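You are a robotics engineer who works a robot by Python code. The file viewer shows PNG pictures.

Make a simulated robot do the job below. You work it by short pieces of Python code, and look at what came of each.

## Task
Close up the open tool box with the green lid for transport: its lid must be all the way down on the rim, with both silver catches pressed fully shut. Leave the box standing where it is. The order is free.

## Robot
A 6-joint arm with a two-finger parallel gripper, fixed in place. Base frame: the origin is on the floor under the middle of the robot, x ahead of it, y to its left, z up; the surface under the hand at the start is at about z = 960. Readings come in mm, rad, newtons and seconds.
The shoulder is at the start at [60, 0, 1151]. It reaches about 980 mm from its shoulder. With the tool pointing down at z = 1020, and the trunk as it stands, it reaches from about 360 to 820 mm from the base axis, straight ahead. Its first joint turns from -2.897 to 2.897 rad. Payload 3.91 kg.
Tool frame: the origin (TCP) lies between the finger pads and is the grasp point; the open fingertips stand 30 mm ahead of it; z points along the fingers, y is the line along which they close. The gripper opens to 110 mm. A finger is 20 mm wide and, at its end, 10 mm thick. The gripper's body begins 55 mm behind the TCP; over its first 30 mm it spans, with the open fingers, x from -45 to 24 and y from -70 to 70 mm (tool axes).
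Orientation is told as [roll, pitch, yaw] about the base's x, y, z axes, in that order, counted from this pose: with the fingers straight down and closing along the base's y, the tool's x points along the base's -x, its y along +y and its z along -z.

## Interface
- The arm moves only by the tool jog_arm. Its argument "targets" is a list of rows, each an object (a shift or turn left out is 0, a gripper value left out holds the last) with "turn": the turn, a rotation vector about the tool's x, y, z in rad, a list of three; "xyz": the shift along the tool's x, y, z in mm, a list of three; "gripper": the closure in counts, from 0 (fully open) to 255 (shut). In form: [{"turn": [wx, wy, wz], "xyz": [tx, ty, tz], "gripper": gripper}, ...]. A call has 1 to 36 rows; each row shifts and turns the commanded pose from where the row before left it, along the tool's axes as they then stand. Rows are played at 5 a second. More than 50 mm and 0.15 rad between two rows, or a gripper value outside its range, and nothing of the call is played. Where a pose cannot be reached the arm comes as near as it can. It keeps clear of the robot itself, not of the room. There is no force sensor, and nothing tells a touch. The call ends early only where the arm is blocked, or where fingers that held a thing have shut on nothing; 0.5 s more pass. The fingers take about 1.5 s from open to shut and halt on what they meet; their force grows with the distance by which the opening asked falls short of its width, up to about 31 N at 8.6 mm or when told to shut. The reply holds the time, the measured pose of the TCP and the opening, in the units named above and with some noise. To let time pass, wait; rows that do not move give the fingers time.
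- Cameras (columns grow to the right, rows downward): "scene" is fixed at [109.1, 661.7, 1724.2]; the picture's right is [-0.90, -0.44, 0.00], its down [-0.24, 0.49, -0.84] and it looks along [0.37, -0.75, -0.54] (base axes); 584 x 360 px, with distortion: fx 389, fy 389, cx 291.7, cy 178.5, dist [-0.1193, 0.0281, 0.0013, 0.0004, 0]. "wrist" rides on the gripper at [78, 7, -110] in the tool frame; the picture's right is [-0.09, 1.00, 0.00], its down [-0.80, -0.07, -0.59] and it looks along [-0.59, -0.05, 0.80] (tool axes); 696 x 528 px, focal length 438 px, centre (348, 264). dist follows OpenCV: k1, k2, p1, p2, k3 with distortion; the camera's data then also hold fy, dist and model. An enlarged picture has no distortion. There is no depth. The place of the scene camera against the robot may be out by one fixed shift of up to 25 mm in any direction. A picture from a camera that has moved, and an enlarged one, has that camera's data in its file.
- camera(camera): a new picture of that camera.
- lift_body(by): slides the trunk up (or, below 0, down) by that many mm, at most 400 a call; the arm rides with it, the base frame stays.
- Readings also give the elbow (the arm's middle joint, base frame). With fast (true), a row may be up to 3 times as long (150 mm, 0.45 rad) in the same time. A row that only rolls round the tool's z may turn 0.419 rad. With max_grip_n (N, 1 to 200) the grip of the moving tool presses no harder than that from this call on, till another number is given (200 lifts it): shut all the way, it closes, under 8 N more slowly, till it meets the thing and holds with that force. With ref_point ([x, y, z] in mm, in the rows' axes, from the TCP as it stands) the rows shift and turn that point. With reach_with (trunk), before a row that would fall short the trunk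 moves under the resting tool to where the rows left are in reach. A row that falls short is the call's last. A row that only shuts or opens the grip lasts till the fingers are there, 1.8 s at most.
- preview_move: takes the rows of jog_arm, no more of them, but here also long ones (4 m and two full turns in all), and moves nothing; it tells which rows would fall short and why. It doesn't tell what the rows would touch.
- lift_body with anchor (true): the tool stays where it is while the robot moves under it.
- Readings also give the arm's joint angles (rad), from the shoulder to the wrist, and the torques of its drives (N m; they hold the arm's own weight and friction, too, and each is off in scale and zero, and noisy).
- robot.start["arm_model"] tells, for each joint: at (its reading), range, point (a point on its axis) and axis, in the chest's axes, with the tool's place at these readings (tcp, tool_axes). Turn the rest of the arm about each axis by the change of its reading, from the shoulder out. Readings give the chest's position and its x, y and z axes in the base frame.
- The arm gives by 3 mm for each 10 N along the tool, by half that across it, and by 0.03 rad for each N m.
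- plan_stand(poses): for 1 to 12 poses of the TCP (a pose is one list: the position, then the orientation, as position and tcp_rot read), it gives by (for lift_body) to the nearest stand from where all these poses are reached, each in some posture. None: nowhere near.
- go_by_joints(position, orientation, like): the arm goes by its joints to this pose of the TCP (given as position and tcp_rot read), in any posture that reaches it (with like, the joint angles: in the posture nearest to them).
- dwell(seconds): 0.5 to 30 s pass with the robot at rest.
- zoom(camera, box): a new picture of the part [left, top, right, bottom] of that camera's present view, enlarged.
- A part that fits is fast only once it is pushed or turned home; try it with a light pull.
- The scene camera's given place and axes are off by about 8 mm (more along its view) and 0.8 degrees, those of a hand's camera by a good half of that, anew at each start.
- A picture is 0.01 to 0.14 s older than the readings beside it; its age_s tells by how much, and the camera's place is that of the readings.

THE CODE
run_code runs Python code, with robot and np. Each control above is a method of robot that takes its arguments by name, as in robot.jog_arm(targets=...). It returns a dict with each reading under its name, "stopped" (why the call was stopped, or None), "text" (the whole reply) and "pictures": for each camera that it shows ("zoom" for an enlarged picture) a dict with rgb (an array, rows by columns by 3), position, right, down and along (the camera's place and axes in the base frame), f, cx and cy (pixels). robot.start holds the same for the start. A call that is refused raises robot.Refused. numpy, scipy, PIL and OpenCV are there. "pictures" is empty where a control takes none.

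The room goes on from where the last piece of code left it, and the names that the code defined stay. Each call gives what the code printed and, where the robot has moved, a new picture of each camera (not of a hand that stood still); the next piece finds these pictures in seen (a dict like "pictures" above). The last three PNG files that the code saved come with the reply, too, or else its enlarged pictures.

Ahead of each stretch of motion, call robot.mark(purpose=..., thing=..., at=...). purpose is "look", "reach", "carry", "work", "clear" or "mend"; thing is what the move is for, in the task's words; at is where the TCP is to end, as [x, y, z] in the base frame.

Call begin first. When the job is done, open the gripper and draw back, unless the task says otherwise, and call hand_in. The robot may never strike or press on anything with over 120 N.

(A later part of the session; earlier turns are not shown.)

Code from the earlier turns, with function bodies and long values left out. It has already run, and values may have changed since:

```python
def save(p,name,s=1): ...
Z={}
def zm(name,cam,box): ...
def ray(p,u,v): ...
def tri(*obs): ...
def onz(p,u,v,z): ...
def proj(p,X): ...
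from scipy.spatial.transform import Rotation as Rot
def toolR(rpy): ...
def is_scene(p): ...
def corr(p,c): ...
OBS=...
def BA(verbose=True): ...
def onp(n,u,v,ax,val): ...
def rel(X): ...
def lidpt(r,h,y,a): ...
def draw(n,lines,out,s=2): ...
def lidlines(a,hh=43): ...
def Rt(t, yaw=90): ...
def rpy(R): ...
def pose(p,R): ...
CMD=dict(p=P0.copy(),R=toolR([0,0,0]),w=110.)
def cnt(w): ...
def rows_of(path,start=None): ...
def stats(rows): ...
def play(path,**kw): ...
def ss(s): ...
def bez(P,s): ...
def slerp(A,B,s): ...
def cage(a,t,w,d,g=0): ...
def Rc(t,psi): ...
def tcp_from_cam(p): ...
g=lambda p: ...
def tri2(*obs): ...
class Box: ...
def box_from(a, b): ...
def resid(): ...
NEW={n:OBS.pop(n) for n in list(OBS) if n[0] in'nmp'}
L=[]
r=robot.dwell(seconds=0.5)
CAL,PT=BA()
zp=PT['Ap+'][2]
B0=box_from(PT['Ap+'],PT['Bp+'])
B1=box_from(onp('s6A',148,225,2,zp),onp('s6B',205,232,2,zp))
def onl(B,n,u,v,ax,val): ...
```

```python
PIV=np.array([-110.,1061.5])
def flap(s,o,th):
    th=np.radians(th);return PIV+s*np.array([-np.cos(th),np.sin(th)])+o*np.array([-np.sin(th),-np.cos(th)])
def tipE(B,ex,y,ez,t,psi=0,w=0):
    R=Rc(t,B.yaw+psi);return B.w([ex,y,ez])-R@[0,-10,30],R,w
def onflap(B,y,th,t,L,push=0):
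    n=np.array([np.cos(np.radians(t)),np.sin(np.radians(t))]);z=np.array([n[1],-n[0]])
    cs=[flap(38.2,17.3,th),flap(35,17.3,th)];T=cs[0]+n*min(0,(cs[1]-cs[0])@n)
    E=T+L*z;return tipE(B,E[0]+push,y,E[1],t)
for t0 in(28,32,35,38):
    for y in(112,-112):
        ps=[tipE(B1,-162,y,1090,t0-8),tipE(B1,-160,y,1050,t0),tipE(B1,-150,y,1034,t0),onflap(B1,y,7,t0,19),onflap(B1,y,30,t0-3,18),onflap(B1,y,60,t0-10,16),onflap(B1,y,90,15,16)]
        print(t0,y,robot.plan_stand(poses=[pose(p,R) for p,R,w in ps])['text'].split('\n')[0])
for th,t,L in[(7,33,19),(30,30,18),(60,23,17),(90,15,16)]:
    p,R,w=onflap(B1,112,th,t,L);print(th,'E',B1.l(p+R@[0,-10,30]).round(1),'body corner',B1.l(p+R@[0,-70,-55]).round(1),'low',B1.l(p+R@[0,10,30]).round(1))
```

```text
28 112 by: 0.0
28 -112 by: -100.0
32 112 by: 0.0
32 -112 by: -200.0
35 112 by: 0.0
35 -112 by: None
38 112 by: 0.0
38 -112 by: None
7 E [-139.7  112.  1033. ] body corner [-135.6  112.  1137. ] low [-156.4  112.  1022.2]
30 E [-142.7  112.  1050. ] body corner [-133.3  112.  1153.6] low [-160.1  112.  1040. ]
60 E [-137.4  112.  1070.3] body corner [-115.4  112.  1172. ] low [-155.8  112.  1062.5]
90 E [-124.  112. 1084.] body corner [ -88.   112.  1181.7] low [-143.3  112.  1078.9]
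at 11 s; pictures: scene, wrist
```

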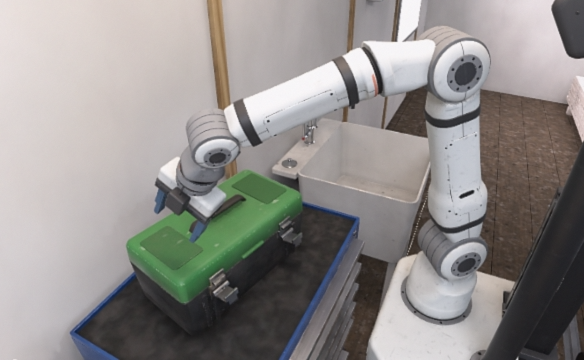

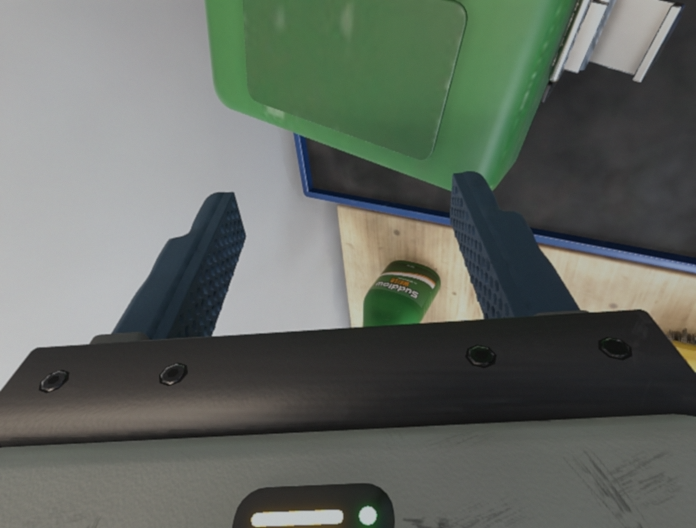

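```python
def gridbox(x,y,z,n=5):
    return np.array([[a,b,c] for a in np.linspace(*x,n) for b in np.linspace(*y,n) for c in np.linspace(*z,n*2)])
def handpts(w):
    P=[gridbox((-45,24),(-70,70),(-85,-55),7),gridbox((60,105),(-20,35),(-140,-92))]
    for s in(-1,1):
        P+=[gridbox((-10,10),(s*w/2,s*(w/2+10)),(0,30)),gridbox((-11,11),(s*w/2,s*(w/2+16)),(-55,0))]
    return np.vstack(P)
def dbox(P,lo,hi): 
    d=np.maximum(np.array(lo)-P,P-np.array(hi));return (np.linalg.norm(np.maximum(d,0),axis=1)+np.minimum(d.max(1),0)).min()
def clear(B,st):
    p,R,w=st;P=((p+handpts(w)@R.T)-B.c)@B.R
    return [round(float(x),1) for x in (dbox(P,[-103,-200,960],[103,200,1141]),dbox(P,[-150,94,1048],[-103,130,1074]),dbox(P,[-150,-130,1048],[-103,-94,1074]))]
CMD['p']=tcp_from_cam(seen['wrist'])[0];print(CMD['p'])
endA=onflap(B1,112,7,35,19,-4)
zt=endA[1][:,2];N=16;path3=[]
for i in range(1,N+1):
    s=ss(i/N)
    path3.append((bez([CMD['p'],CMD['p']+[-110,0,-30],endA[0]-90*zt+endA[1][:,1]*25,endA[0]],s),slerp(CMD['R'],endA[1],ss(i/(N-3))),0))
for st in path3: print(st[0].round(),clear(B1,st))
print(stats(rows_of(path3)))
def arc(B,y,t0=35,N=12,push=0,th1=90):
    out=[]
    for i in range(1,N+1):
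        s=ss(i/N);out.append(onflap(B,y,7+(th1-7)*s,t0+(15-t0)*s,19-3*s,-4*max(0,1-s*6)+push*s**3))
    return out
pv=robot.preview_move(targets=rows_of(path3+arc(B1,112)))['text'];print(pv)
if pv.startswith('every') and min(min(clear(B1,st)) for st in path3)>2:
    robot.mark(purpose='reach',thing='left silver catch',at=[float(x) for x in endA[0]])
    r=play(path3)
    zm('s7A','scene',[185,245,285,320]);zm('w7','wrist',[230,60,470,242])
```

```text
[ 529.32358642  273.22483105 1266.68115481]
[ 526.  273. 1266.] [93.6, 163.7, 283.7]
[ 515.  273. 1262.] [90.2, 158.8, 279.6]
[ 500.  273. 1256.] [84.1, 151.3, 272.6]
[ 482.  273. 1246.] [75.3, 141.4, 263.6]
[ 462.  273. 1232.] [68.1, 127.6, 253.0]
[ 443.  272. 1215.] [62.7, 110.0, 241.5]
[ 426.  272. 1194.] [58.9, 91.0, 229.3]
[ 413.  271. 1170.] [62.4, 73.0, 218.1]
[ 404.  269. 1146.] [69.5, 56.7, 205.1]
[ 401.  267. 1123.] [72.4, 39.4, 190.5]
[ 402.  265. 1102.] [70.5, 25.2, 175.5]
[ 408.  263. 1084.] [64.8, 17.8, 161.5]
[ 415.  260. 1070.] [56.9, 9.9, 149.4]
[ 423.  258. 1060.] [48.5, 5.3, 140.0]
[ 429.  257. 1054.] [42.1, 3.6, 134.1]
[ 432.  256. 1052.] [39.7, 2.8, 132.1]
(16, np.float64(27.0), np.float64(0.028))
every row is in reach
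time_s: 14.1
position: [431.5, 255.6, 1052.1]
tcp_rot: [-0.607, 0.0, 1.354]
gripper_width: 0.2
joint angles: [-0.829, 0.312, 0.0, 2.293, -1.234, 0.552, 0.567]
joint torques: [0.33, -15.15, -0.05, -5.7, -0.38, 0.29, 0.05]
elbow: [168.4, 118.4, 1520.7]
joints allow a turn about the tool's z of: [2.443, -3.491]
trunk travel left (down, up): [-576.0, 34.0]
chest position: [-0.0, -0.5, 1150.8]
chest axes: [[1.0, 0.0, -0.0002], [0.0, 1.0, -0.0001], [0.0002, 0.0001, 1.0]]
stopped None err [-0.1 -0.8 -0.2] [0.001 0.004 0.003]
at 14 s; pictures: scene, wrist, 100_zoom.png, 101_zoom.png
```

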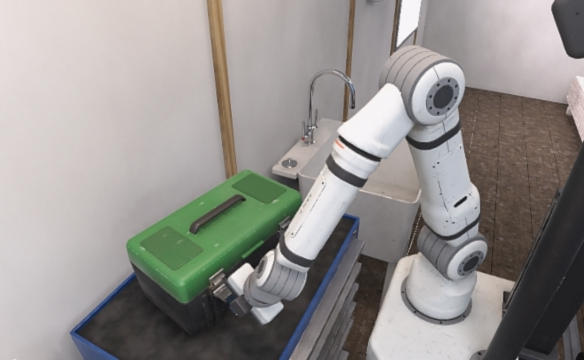

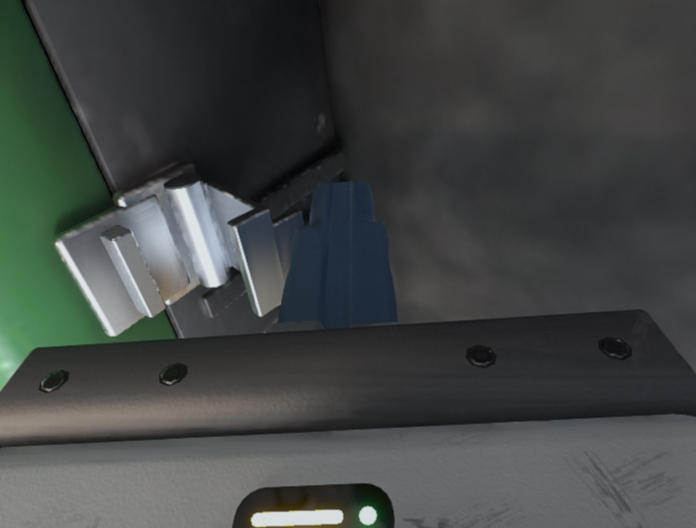

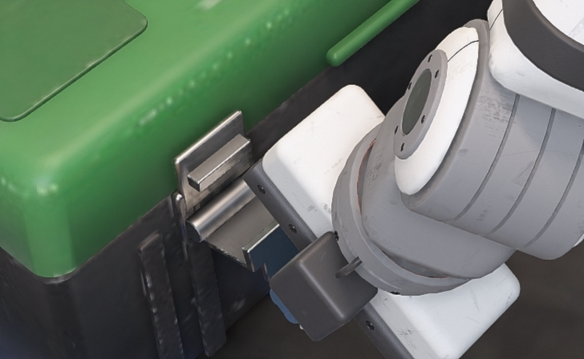

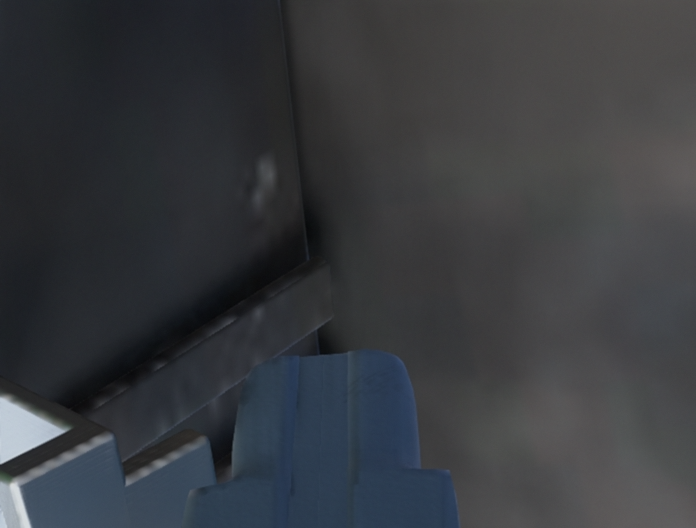

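```python
zm('w7b','wrist',[40,130,400,403]);zm('w7c','wrist',[150,150,350,302])
def flaplines(B,y,th):
    L=[]
    for yy,poly in[(y-12,[(35,8),(35,17.3),(38.2,17.3),(38.2,8)]),(y-17.5,[(33,8),(33,-8),(37,-8),(37,8)])]:
        L.append([B.w([flap(s,o,th)[0],yy,flap(s,o,th)[1]]) for s,o in poly])
    L.append([B.w([PIV[0]+5*np.cos(a),y-20,PIV[1]+5*np.sin(a)]) for a in np.linspace(0,6.3,20)])
    L.append([B.w([x,y-15,z]) for x,z in[(-108,1094),(-115.5,1094),(-115.5,1088.5),(-108,1088.5)]])
    return L
x,R=tcp_from_cam(Z['w7b']);print(x,CMD['p'])
fl=[[x+R@q for q in([10,-10,0],[10,-10,30],[10,10,30],[10,10,0])]]
draw('w7b',flaplines(B1,112,7)+fl,'a.png');draw('w7c',flaplines(B1,112,7)+fl,'b.png')
```

```text
[ 431.9059822   256.05472855 1052.37135583] [ 431.6315457   256.40481888 1052.25926862]
at 14 s; pictures: a.png, b.png
```

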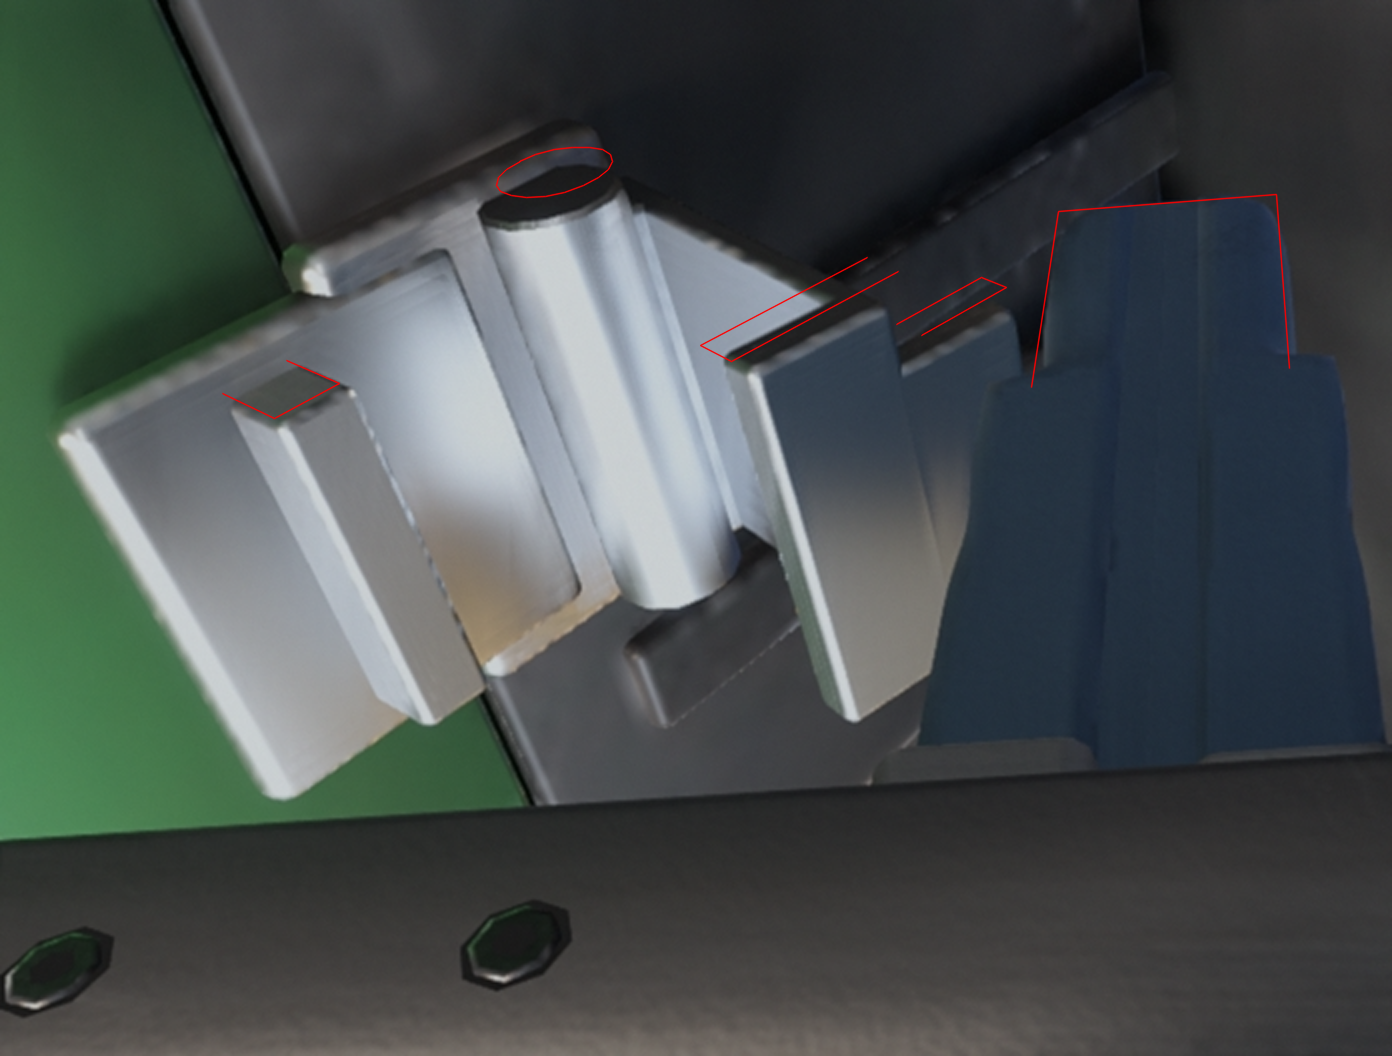

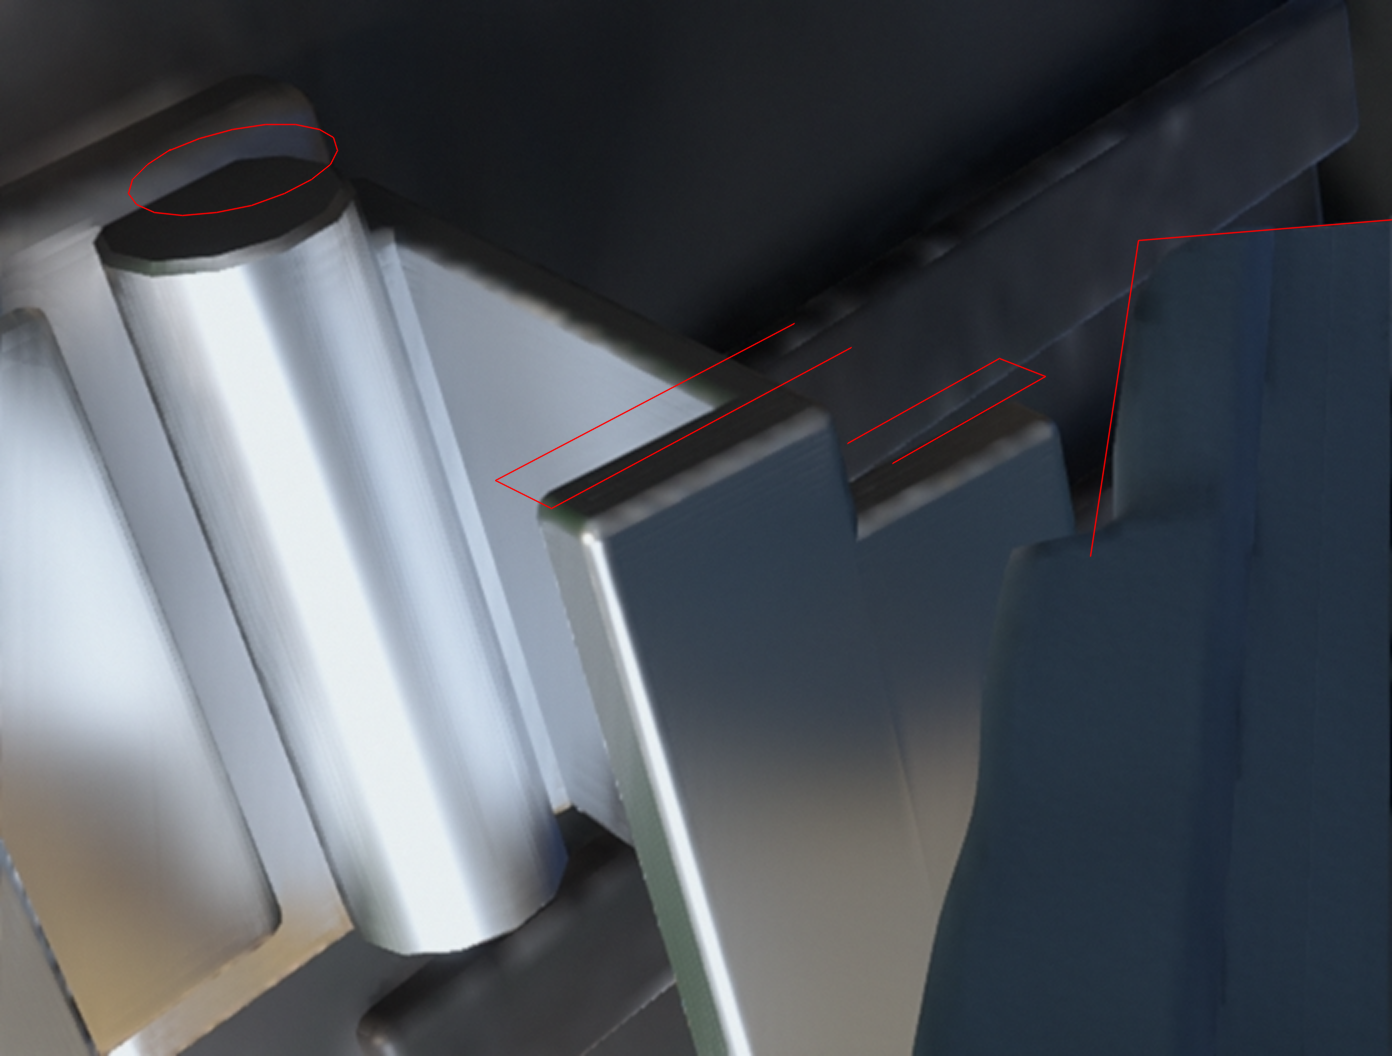

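```python
OBS['n_Ah-'].append(('w7c',284,262));OBS['n_Ah+'].append(('w7b',420,355));OBS['n_lug-'].append(('w7b',140,214));OBS['n_lug+'].append(('w7b',214,360));OBS['n_K'].append(('w7b',137,395))
OBS['n_tab']=[('s6A',347,304),('w7c',527,213)]
CAL,PT=BA(False);zp=PT['Ap+'][2]
B0=box_from(PT['Ap+'],PT['Bp+']);B1=box_from(onp('s6A',148,225,2,zp),onp('s6B',205,232,2,zp));print(B0.c,B0.yaw,B1.c,B1.yaw,zp)
for n in PT:
    if n[0] in'n': print(n,B1.l(PT[n]).round(1),tri2(*OBS[n])[1])
ym=B1.l(PT['n_Ah-'])[1]
print('barrel',onl(B1,'w7c',112,108,1,ym-1),onl(B1,'w7c',48,123,1,ym-1),onl(B1,'w7c',177,95,1,ym-1))
for k,uv,dy in[('hook tip out',(297,270),0),('hook tip in',(270,253),0),('hook base',(414,207),0),('flap out near',(185,90),1),('tab out',(527,213),6),('tab in',(508,200),6)]: print(k,onl(B1,'w7c',*uv,1,ym+dy))
print('lug',onl(B1,'w7b',140,214,1,ym+2),'keeper face',onl(B1,'w7b',116,204,1,ym+2))
```

```text
[518.99089751 109.90000162   0.        ] 0.09524825980869368 [571.45755642 110.35804611   0.        ] -12.678513280973338 1082.3110627039828
n_Ah+ [-144.6  130.4 1072.9] [0.2, 0.3, 0.2]
n_Ah- [-144.6   95.8 1072.7] [0.1, 0.1, 0.1]
n_lug+ [-115.5  128.2 1093.7] [0.1, 0.2, 0.2]
n_lug- [-115.6   97.5 1094. ] [0.3, 0.2, 0.0]
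n_K [-106.9  131.7 1104.8] [0.3, 0.3, 0.0]
n_tab [-151.1  101.4 1050.2] [0.0, 0.0]
barrel [-107.6   94.8 1061.4] [-104.2   94.8 1066.6] [-111.6   94.8 1056.5]
hook tip out [-146.8   95.8 1073.2]
hook tip in [-142.6   95.8 1072.4]
hook base [-148.5   95.8 1061. ]
flap out near [-107.4   96.8 1052.7]
tab out [-150.6  101.8 1049.7]
tab in [-147.4  101.8 1048.6]
lug [-115.1   97.8 1093.8] keeper face [-108.6   97.8 1094. ]
at 14 s; pictures: none, as the robot has not moved
```

```python
PIV=np.array([-109.,1061.5])
def onflap(B,y,th,t,L,push=0):
    n=np.array([np.cos(np.radians(t)),np.sin(np.radians(t))]);z=np.array([n[1],-n[0]])
    cs=[flap(39.3,18.6,th),flap(36,18.6,th)];T=cs[0]+n*min(0,(cs[1]-cs[0])@n)
    E=T+L*z;return tipE(B,E[0]+push,y,E[1],t)
def arc(B,y,t0=35,N=14,push=0,th1=90):
    out=[]
    for i in range(1,N+1):
        s=ss(i/N);out.append(onflap(B,y,10+(th1-10)*s,t0+(15-t0)*s,19-3*s,-2.5*max(0,1-s*6)+push*s**3))
    return out
path4=arc(B1,112.5,push=0.5)
for p,R,w in path4: print(B1.l(p+R@[0,-10,30]).round(1),clear(B1,(p,R,w))[0])
robot.mark(purpose='work',thing='left silver catch',at=[float(x) for x in path4[-1][0]])
r=play(path4)
zm('s8A','scene',[185,245,285,320]);zm('w8','wrist',[190,110,430,292])
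```

```text
[-142.6  112.5 1035.3] 38.7
[-142.9  112.5 1037.6] 37.5
[-142.9  112.5 1041.3] 35.5
[-143.   112.5 1046.1] 33.6
[-143.2  112.5 1051.7] 32.5
[-142.6  112.5 1057.7] 31.8
[-141.1  112.5 1063.8] 31.9
[-138.6  112.5 1069.5] 32.9
[-135.5  112.5 1074.5] 32.5
[-132.2  112.5 1078.5] 29.2
[-129.   112.5 1081.5] 26.0
[-126.3  112.5 1083.5] 23.3
[-124.5  112.5 1084.7] 21.5
[-123.8  112.5 1085.1] 20.8
time_s: 17.4
position: [457.9, 250.8, 1112.2]
tcp_rot: [-0.263, -0.001, 1.352]
gripper_width: 0.2
joint angles: [-0.648, 0.244, 0.0, 2.059, -0.312, 0.689, -0.478]
joint torques: [1.85, -15.76, 0.46, -8.05, -0.54, -0.25, 0.01]
elbow: [167.6, 83.9, 1530.5]
joints allow a turn about the tool's z of: [3.491, -2.443]
trunk travel left (down, up): [-576.0, 34.0]
chest position: [-0.2, -0.3, 1150.8]
chest axes: [[1.0, 0.0, 0.0], [0.0, 1.0, -0.0002], [0.0, 0.0002, 1.0]]
stopped None err [-0.5 -0.3  0.7] [ 0.001 -0.001  0.002]
at 17 s; pictures: scene, wrist, 106_zoom.png, 107_zoom.png
```

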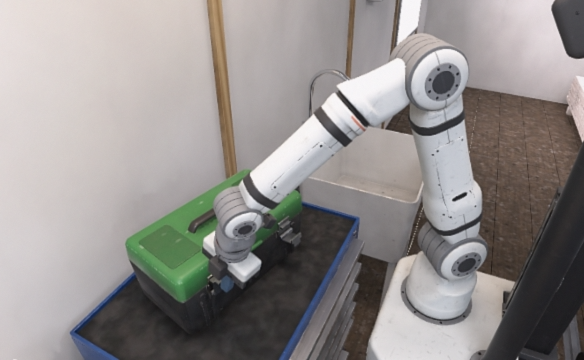

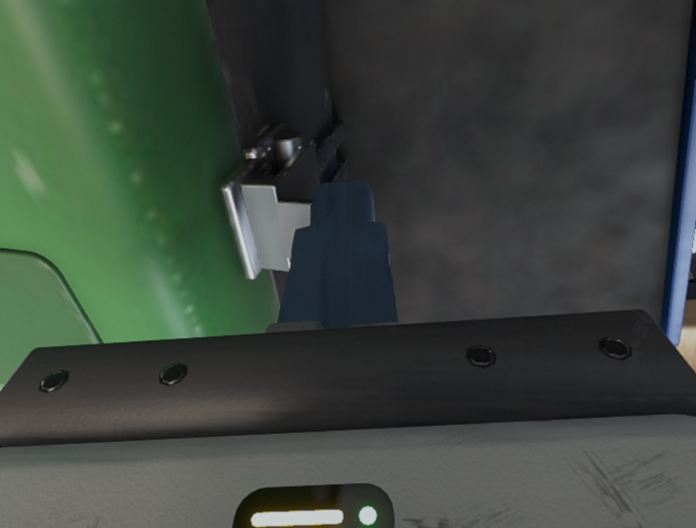

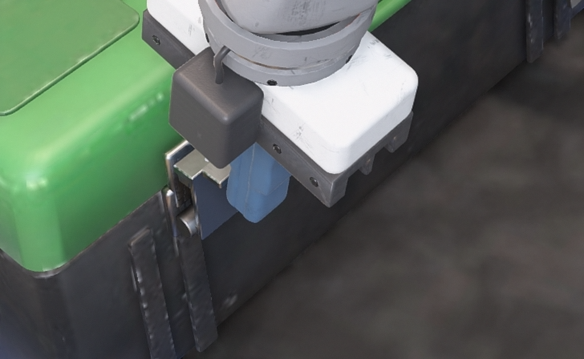

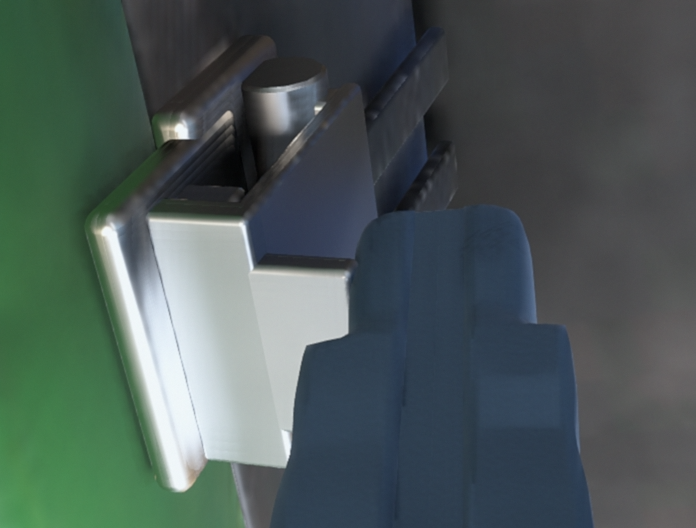

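```python
zm('w8b','wrist',[210,115,330,206]);zm('s8b','scene',[195,262,255,299]);zm('s8B','scene',[255,200,325,248])
for n in('w8b','s8b','s8B'): save(Z[n],n+'.png',2)
```

```text
at 17 s; pictures: w8b.png, s8b.png, s8B.png
```

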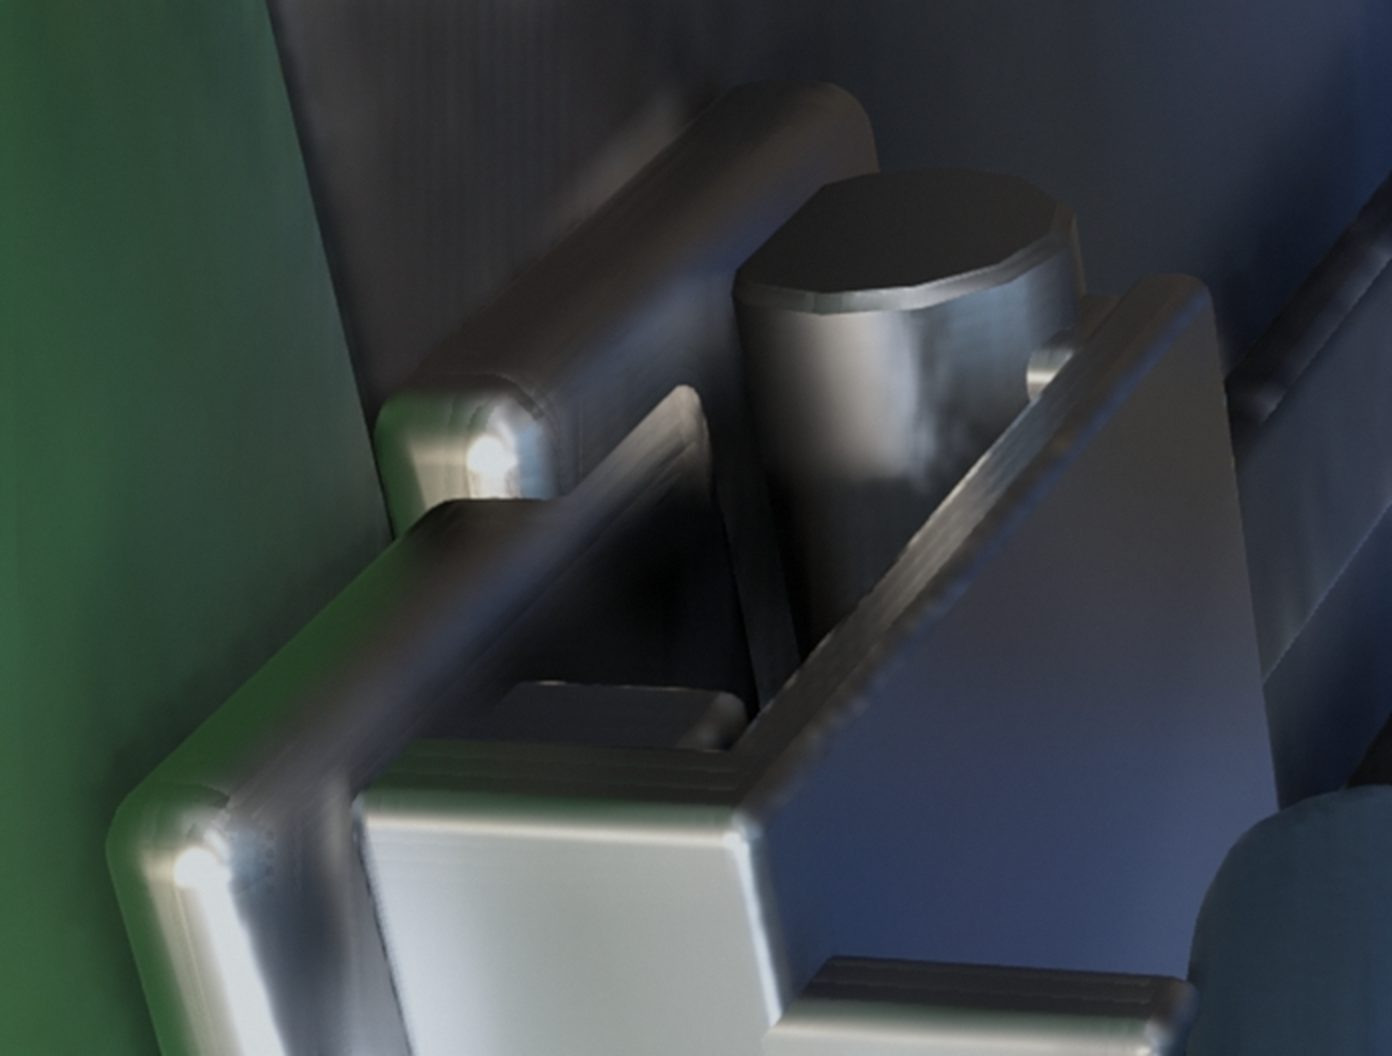

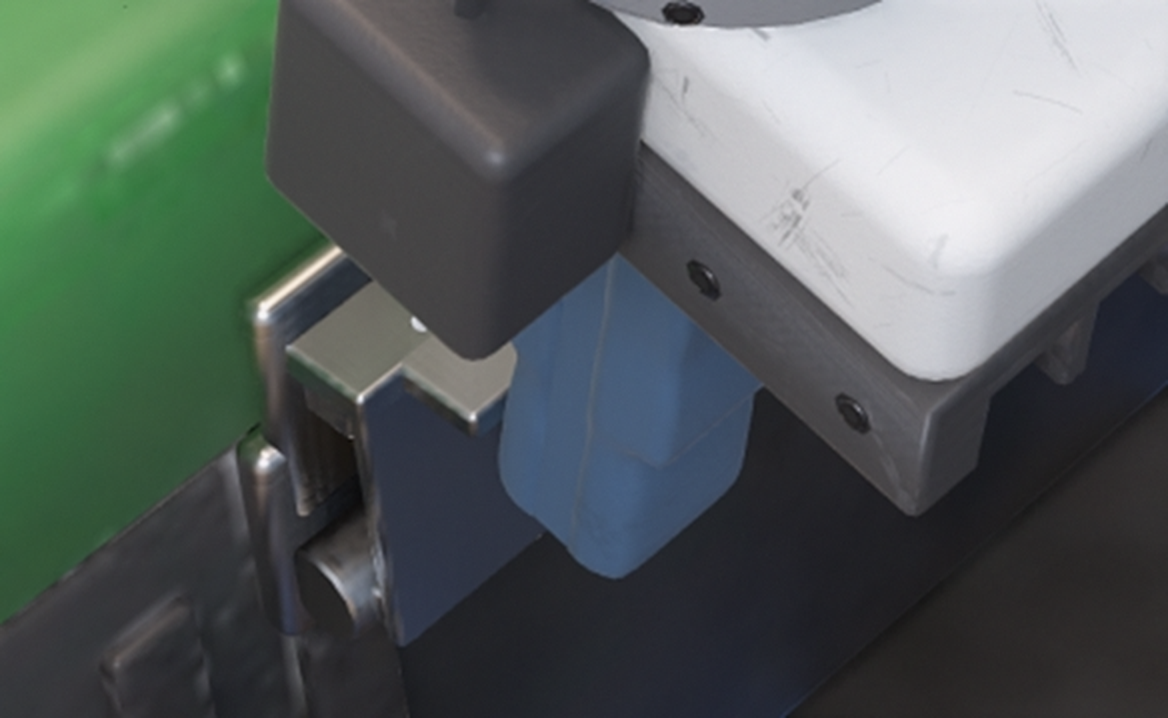

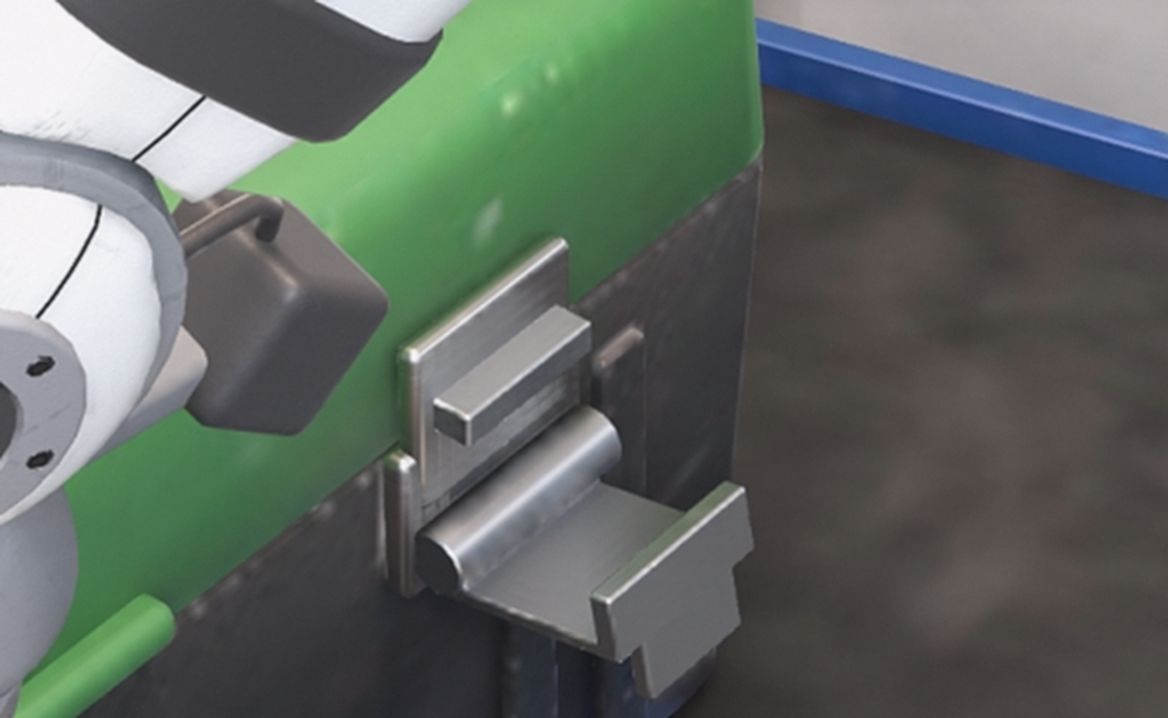

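```python
B2=box_from(onp('s8b',132,228,2,zp),onp('s8B',200,231,2,zp));print(B2.c,B2.yaw)
for k,uv,dy in[('flap out bottom',(1205,285),1),('flap out top',(762,815),0.5),('hook tip',(358,795),0),('keeper bottom',(700,390),-1.5),('keeper top',(232,850),-1.5),('tab',(1165,1025),6),('barrel',(900,232),-1)]: print(k,onl(B2,'w8b',uv[0]/2,uv[1]/2,1,ym+dy))
print('scene flap',onl(B2,'s8b',201,322,1,128.5),onl(B2,'s8b',181,200,1,129.5))
def lean(st,lam,L=16):
    p,R,w=st;c=p+R@[0,-10,30-L];Q=R@Rot.from_euler('y',lam,degrees=True).as_matrix()
    return c-Q@[0,-10,30-L],Q,w
for lam in(0,20,25,30,35):
    for t0 in(30,35):
        e=lean(onflap(B2,-112,10,t0,19,-4),lam);pp=(e[0]-40*e[1][:,2]+8*e[1][:,1],e[1],0)
        print(lam,t0,(e[0]-205*e[1][:,2]).round(),clear(B2,e),robot.preview_move(targets=rows_of([pp,e]+[lean(s,lam) for s in arc(B2,-112,t0,6)]))['text'][:200])
```

```text
[573.84434672 109.00994521   0.        ] -13.32846425059364
flap out bottom [-118.5   96.8 1056.9]
flap out top [-118.9   96.3 1097.4]
hook tip [-106.7   95.8 1098.5]
keeper bottom [-106.7   94.3 1072.8]
keeper top [-106.3   94.3 1104.8]
tab [-130.7  101.8 1098.3]
barrel [-107.8   94.8 1057.8]
scene flap [-116.1  128.5 1054.4] [-118.1  129.5 1096.9]
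0 30 [ 284.   63. 1232.] [33.0, 167.9, 3.6] would fall short: row 1, 2, 3, 4, 5 (row 1: joint 3 at its end (1 is at the shoulder); short by 61.0 mm and 0.07 rad; another posture of the arm reaches the last pose; with reach_with the robot looks 
0 35 [ 269.   66. 1221.] [40.6, 168.4, 3.1] would fall short: row 1, 2, 3, 4, 5 (row 1: joint 3 at its end (1 is at the shoulder); short by 74.0 mm and 0.105 rad; another posture of the arm reaches the last pose; with reach_with the robot looks
20 30 [ 307.  134. 1221.] [23.2, 141.3, 2.9] would fall short: row 1, 2 (row 1: joint 3 at its end (1 is at the shoulder); short by 4.0 mm and 0.0 rad; another posture of the arm reaches the last pose; with reach_with the robot looks for a place
20 35 [ 293.  137. 1210.] [29.4, 141.9, 2.9] would fall short: row 1, 2, 3 (row 1: joint 3 at its end (1 is at the shoulder); short by 21.0 mm and 0.052 rad; another posture of the arm reaches the last pose; with reach_with the robot looks for a
25 30 [ 315.  150. 1214.] [20.2, 132.9, 2.3] every row is in reach
25 35 [ 302.  154. 1204.] [26.0, 133.5, 2.9] every row is in reach
30 30 [ 323.  166. 1207.] [17.1, 124.8, 1.5] every row is in reach
30 35 [ 310.  169. 1197.] [22.4, 125.4, 2.1] every row is in reach
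35 30 [ 332.  180. 1198.] [13.8, 117.4, 0.8] every row is in reach
35 35 [ 320.  183. 1189.] [18.7, 117.9, 1.3] every row is in reach
at 17 s; pictures: scene, wrist
```

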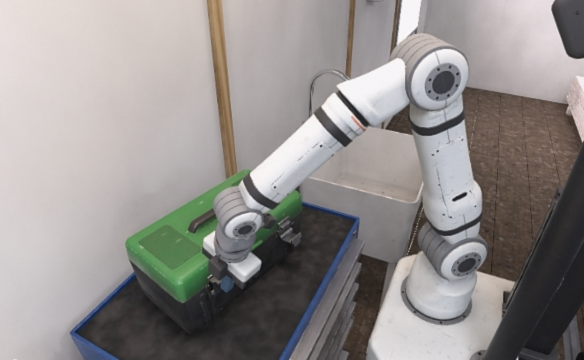

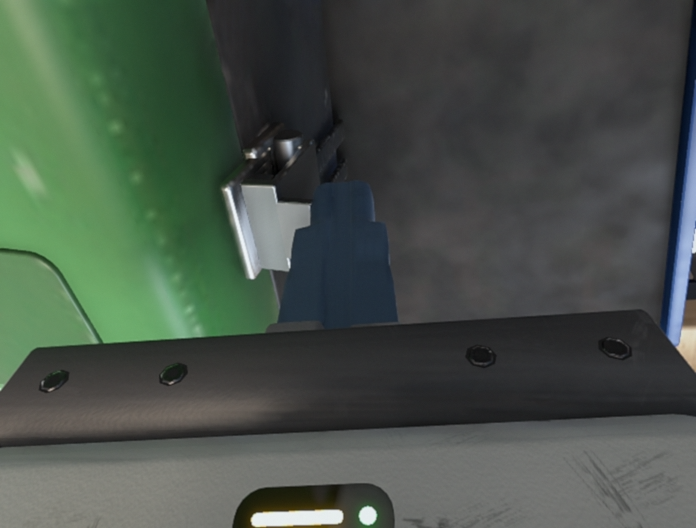

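```python
PIV=np.array([-111.7,1062.])
def onflap(B,y,th,t,L,push=0):
    n=np.array([np.cos(np.radians(t)),np.sin(np.radians(t))]);z=np.array([n[1],-n[0]])
    cs=[flap(36.6,18.9,th),flap(33.4,18.9,th)];T=cs[0]+n*min(0,(cs[1]-cs[0])@n)
    E=T+L*z;return tipE(B,E[0]+push,y,E[1],t)
LAM=27
endB=lean(onflap(B2,-111.5,10,35,19,-4),LAM)
N=16;path5=[]
for i in range(1,N+1):
    s=ss(i/N)
    path5.append((bez([CMD['p'],CMD['p']+B2.R@[-45,0,0],endB[0]+B2.R@[-22,70,20],endB[0]],s),slerp(CMD['R'],endB[1],ss((i-2)/(N-4))),0))
for st in path5: print(st[0].round(),clear(B2,st))
print(stats(rows_of(path5)))
pv=robot.preview_move(targets=rows_of(path5+[lean(s,LAM) for s in arc(B2,-111.5,push=3)]))['text'];print(pv)
if pv.startswith('every') and min(min(clear(B2,st)) for st in path5)>2:
    robot.mark(purpose='reach',thing='right silver catch',at=[float(x) for x in endB[0]])
    r=play(path5)
    zm('s9A','scene',[195,262,255,299]);zm('w9','wrist',[60,100,420,373])
    L=[[B2.w([flap(s,o,10)[0],yy,flap(s,o,10)[1]]) for s,o,yy in poly] for poly in([(36.6,8,-123),(36.6,18.9,-123),(36.6,18.9,-100)],[(36.6,7,-129),(36.6,-5,-129),(36.6,-5,-94),(36.6,7,-94)])]
    draw('w9',L,'a.png',1.5);save(Z['s9A'],'b.png',1.5)
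```

```text
[ 457.  251. 1111.] [26.1, 5.9, 161.9]
[ 453.  252. 1111.] [30.1, 6.2, 162.1]
[ 447.  250. 1111.] [35.8, 6.9, 162.3]
[ 439.  246. 1109.] [39.8, 6.8, 162.3]
[ 430.  236. 1106.] [39.1, 5.8, 160.8]
[ 421.  222. 1101.] [38.6, 14.1, 155.2]
[ 412.  203. 1096.] [37.9, 36.2, 133.0]
[ 404.  180. 1089.] [37.1, 59.8, 107.3]
[ 397.  154. 1082.] [36.3, 69.7, 79.9]
[ 391.  129. 1075.] [35.7, 77.1, 52.7]
[ 388.  105. 1068.] [34.7, 90.0, 27.8]
[ 386.   84. 1062.] [32.6, 103.9, 7.8]
[ 385.   67. 1058.] [30.0, 114.7, 4.4]
[ 385.   55. 1054.] [27.4, 122.5, 3.8]
[ 385.   48. 1052.] [25.4, 127.8, 3.3]
[ 385.   46. 1052.] [24.7, 129.7, 2.7]
(16, np.float64(27.1), np.float64(0.073))
every row is in reach
time_s: 20.9
position: [385.4, 44.7, 1053.9]
tcp_rot: [-0.669, 0.379, 1.05]
gripper_width: 0.2
joint angles: [-0.578, 0.218, 0.0, 2.555, -1.23, 0.813, 0.48]
joint torques: [-0.04, -10.87, 0.19, -4.32, -0.29, 0.68, 0.05]
elbow: [164.5, 67.0, 1536.0]
joints allow a turn about the tool's z of: [2.443, -3.491]
trunk travel left (down, up): [-576.0, 34.0]
chest position: [-0.2, -0.7, 1150.8]
chest axes: [[1.0, 0.0, 0.0], [0.0, 1.0, 0.0001], [0.0, -0.0001, 1.0]]
stopped None err [-0.1 -0.9  2.1] [ 0.    -0.003 -0.003]
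at 21 s; pictures: scene, wrist, a.png, b.png
```

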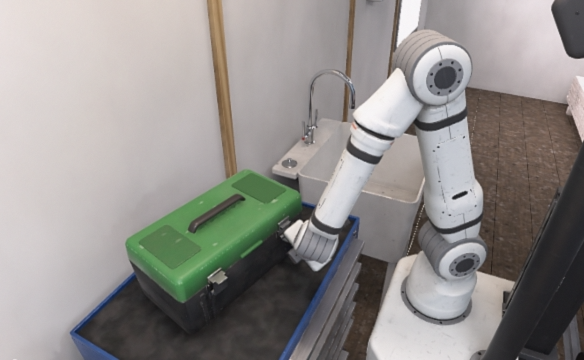

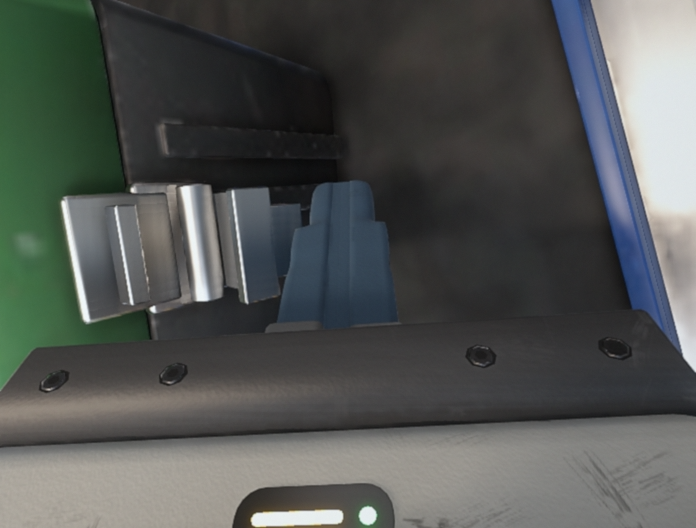

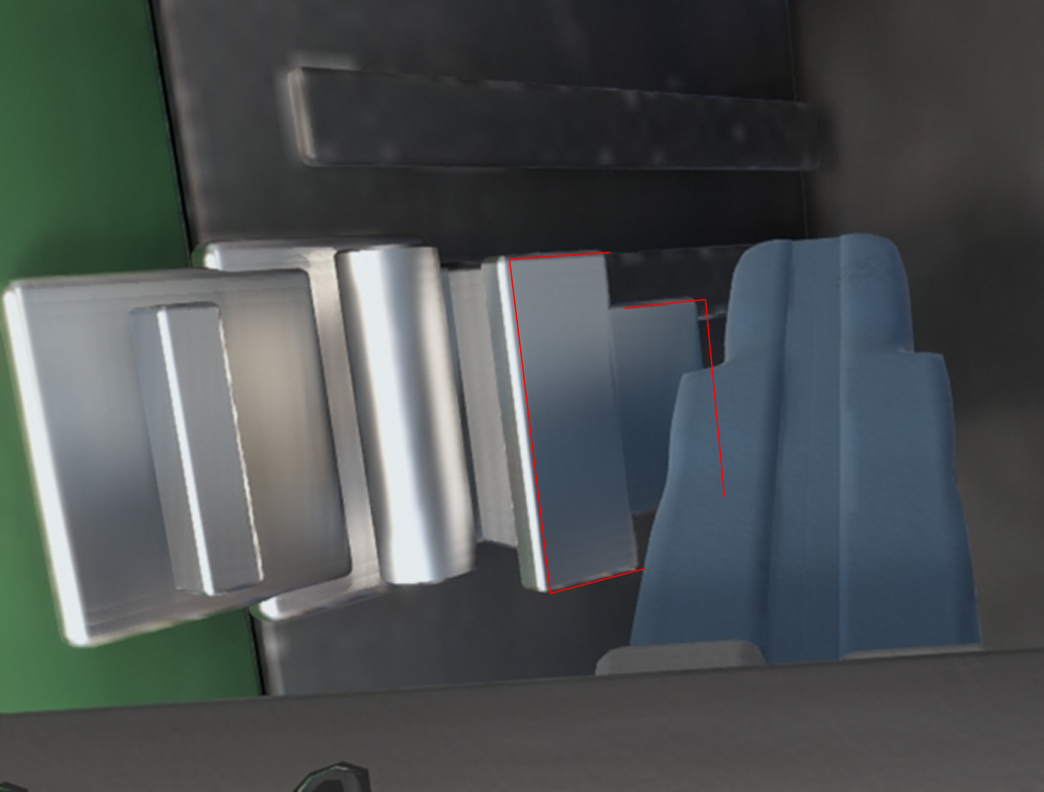

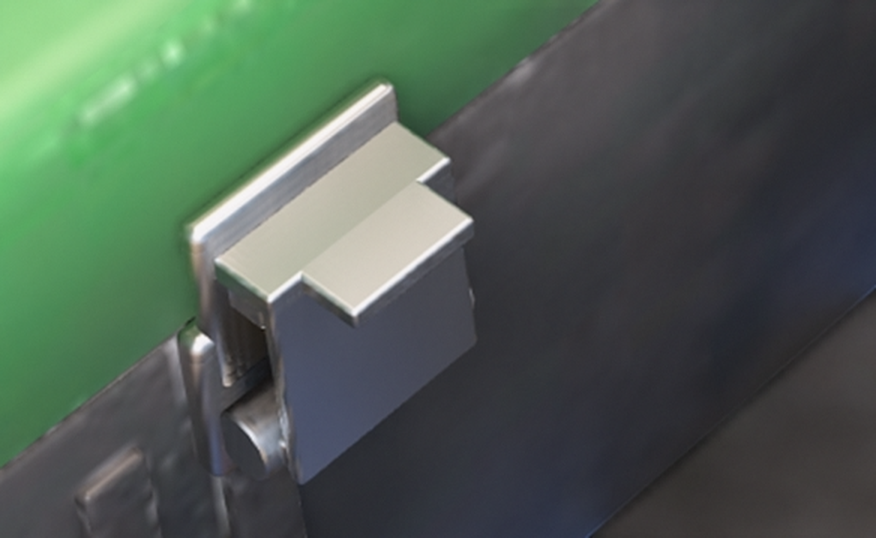

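```python
path6=[lean(s,LAM) for s in arc(B2,-111.5,push=3.5)]
print(min(clear(B2,st)[0] for st in path6))
assert min(clear(B2,st)[0] for st in path6)>6
robot.mark(purpose='work',thing='right silver catch',at=[float(x) for x in path6[-1][0]])
r=play(path6)
zm('w10','wrist',[190,130,390,282]);zm('s10','scene',[110,160,330,345]);zm('s10H','scene',[175,180,265,245])
```

```text
4.1
Traceback (most recent call last):
  File "code36", line 3, in <module>
    assert min(clear(B2,st)[0] for st in path6)>6
           ^^^^^^^^^^^^^^^^^^^^^^^^^^^^^^^^^^^^^^
AssertionError
at 21 s; pictures: none, as the robot has not moved
```

```python
a6=arc(B2,-111.5,push=3.5)
path6=[lean(s,LAM+(8-LAM)*ss((i+1)/len(a6))) for i,s in enumerate(a6)]
cl=min(clear(B2,st)[0] for st in path6);pv=robot.preview_move(targets=rows_of(path6))['text'];print(cl,pv)
assert cl>8 and pv.startswith('every')
robot.mark(purpose='work',thing='right silver catch',at=[float(x) for x in path6[-1][0]])
r=play(path6)
zm('w10','wrist',[190,120,390,272]);zm('s10','scene',[110,160,330,345]);zm('s10H','scene',[175,180,265,245])
```

```text
15.7 every row is in reach
time_s: 23.9
position: [409.6, 35.2, 1110.2]
tcp_rot: [-0.269, 0.137, 1.299]
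gripper_width: 0.2
joint angles: [-0.241, -0.009, 0.0, 2.402, -0.433, 0.621, -0.738]
joint torques: [0.54, -9.48, 0.14, -8.65, -0.33, -0.38, 0.01]
elbow: [93.0, 7.1, 1553.8]
joints allow a turn about the tool's z of: [3.665, -2.269]
trunk travel left (down, up): [-576.0, 34.0]
chest position: [-0.4, -0.6, 1150.8]
chest axes: [[1.0, 0.0, 0.0002], [0.0, 1.0, 0.0], [-0.0002, 0.0, 1.0]]
stopped None err [-1.6  0.3  1. ] [-0.003 -0.004 -0.002]
at 24 s; pictures: scene, wrist, 130_zoom.png, 131_zoom.png, 132_zoom.png
```

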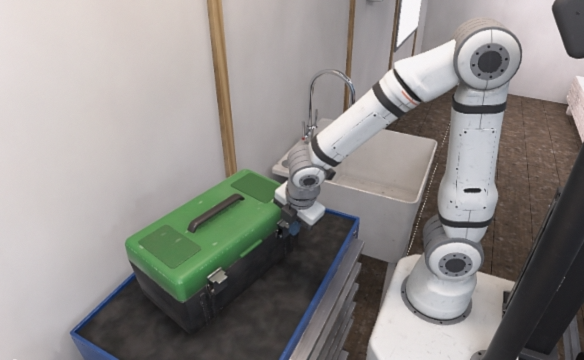

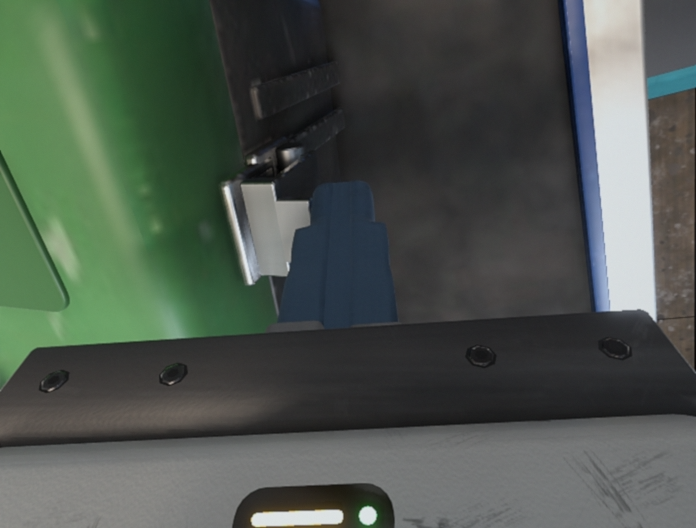

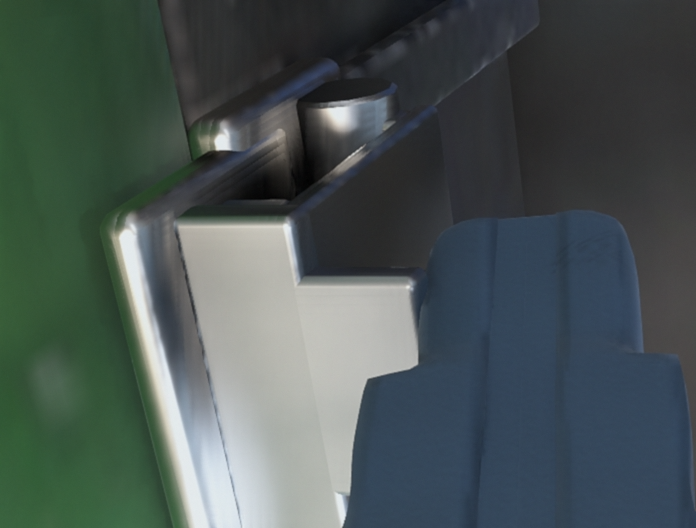

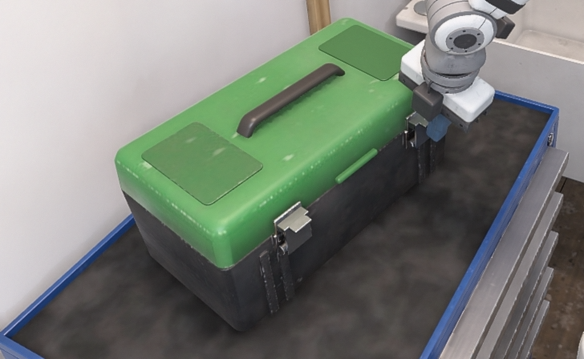

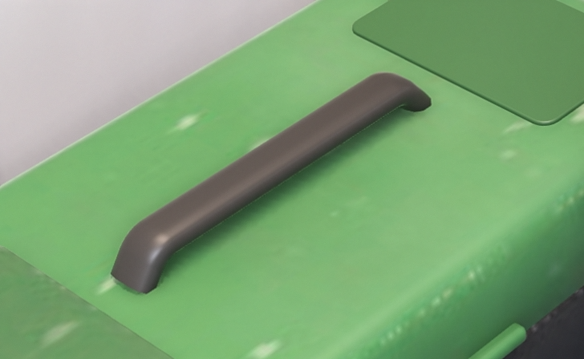

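```python
zm('s10A','scene',[195,262,255,299]);zm('s10B','scene',[255,200,325,248])
for uv in[(111,275),(140,294),(158,285),(420,113),(432,103)]: print(uv,onl(B2,'s10H',*uv,2,1140))
for uv in[(255,150),(280,160)]: print(uv,[onl(B2,'s10H',*uv,0,x) for x in(11,1.5)])
print(onl(B2,'s10H',285,180,0,-9))
for n in('s10A','s10B','s10H'): save(Z[n],n+'.png',2)
```

```text
(111, 275) [  11.5   85.5 1140. ]
(140, 294) [  -7.1   85.5 1140. ]
(158, 285) [  -8.4   77.5 1140. ]
(420, 113) [  -8.1  -71.6 1140. ]
(432, 103) [  -7.   -80.4 1140. ]
(255, 150) [array([  11. ,    6.4, 1156.8]), array([   1.5,   13.3, 1165.5])]
(280, 160) [array([  11. ,   -5.8, 1144. ]), array([   1.5,    1.3, 1152.9])]
[  -9.     8.1 1151.4]
at 24 s; pictures: s10A.png, s10B.png, s10H.png
```

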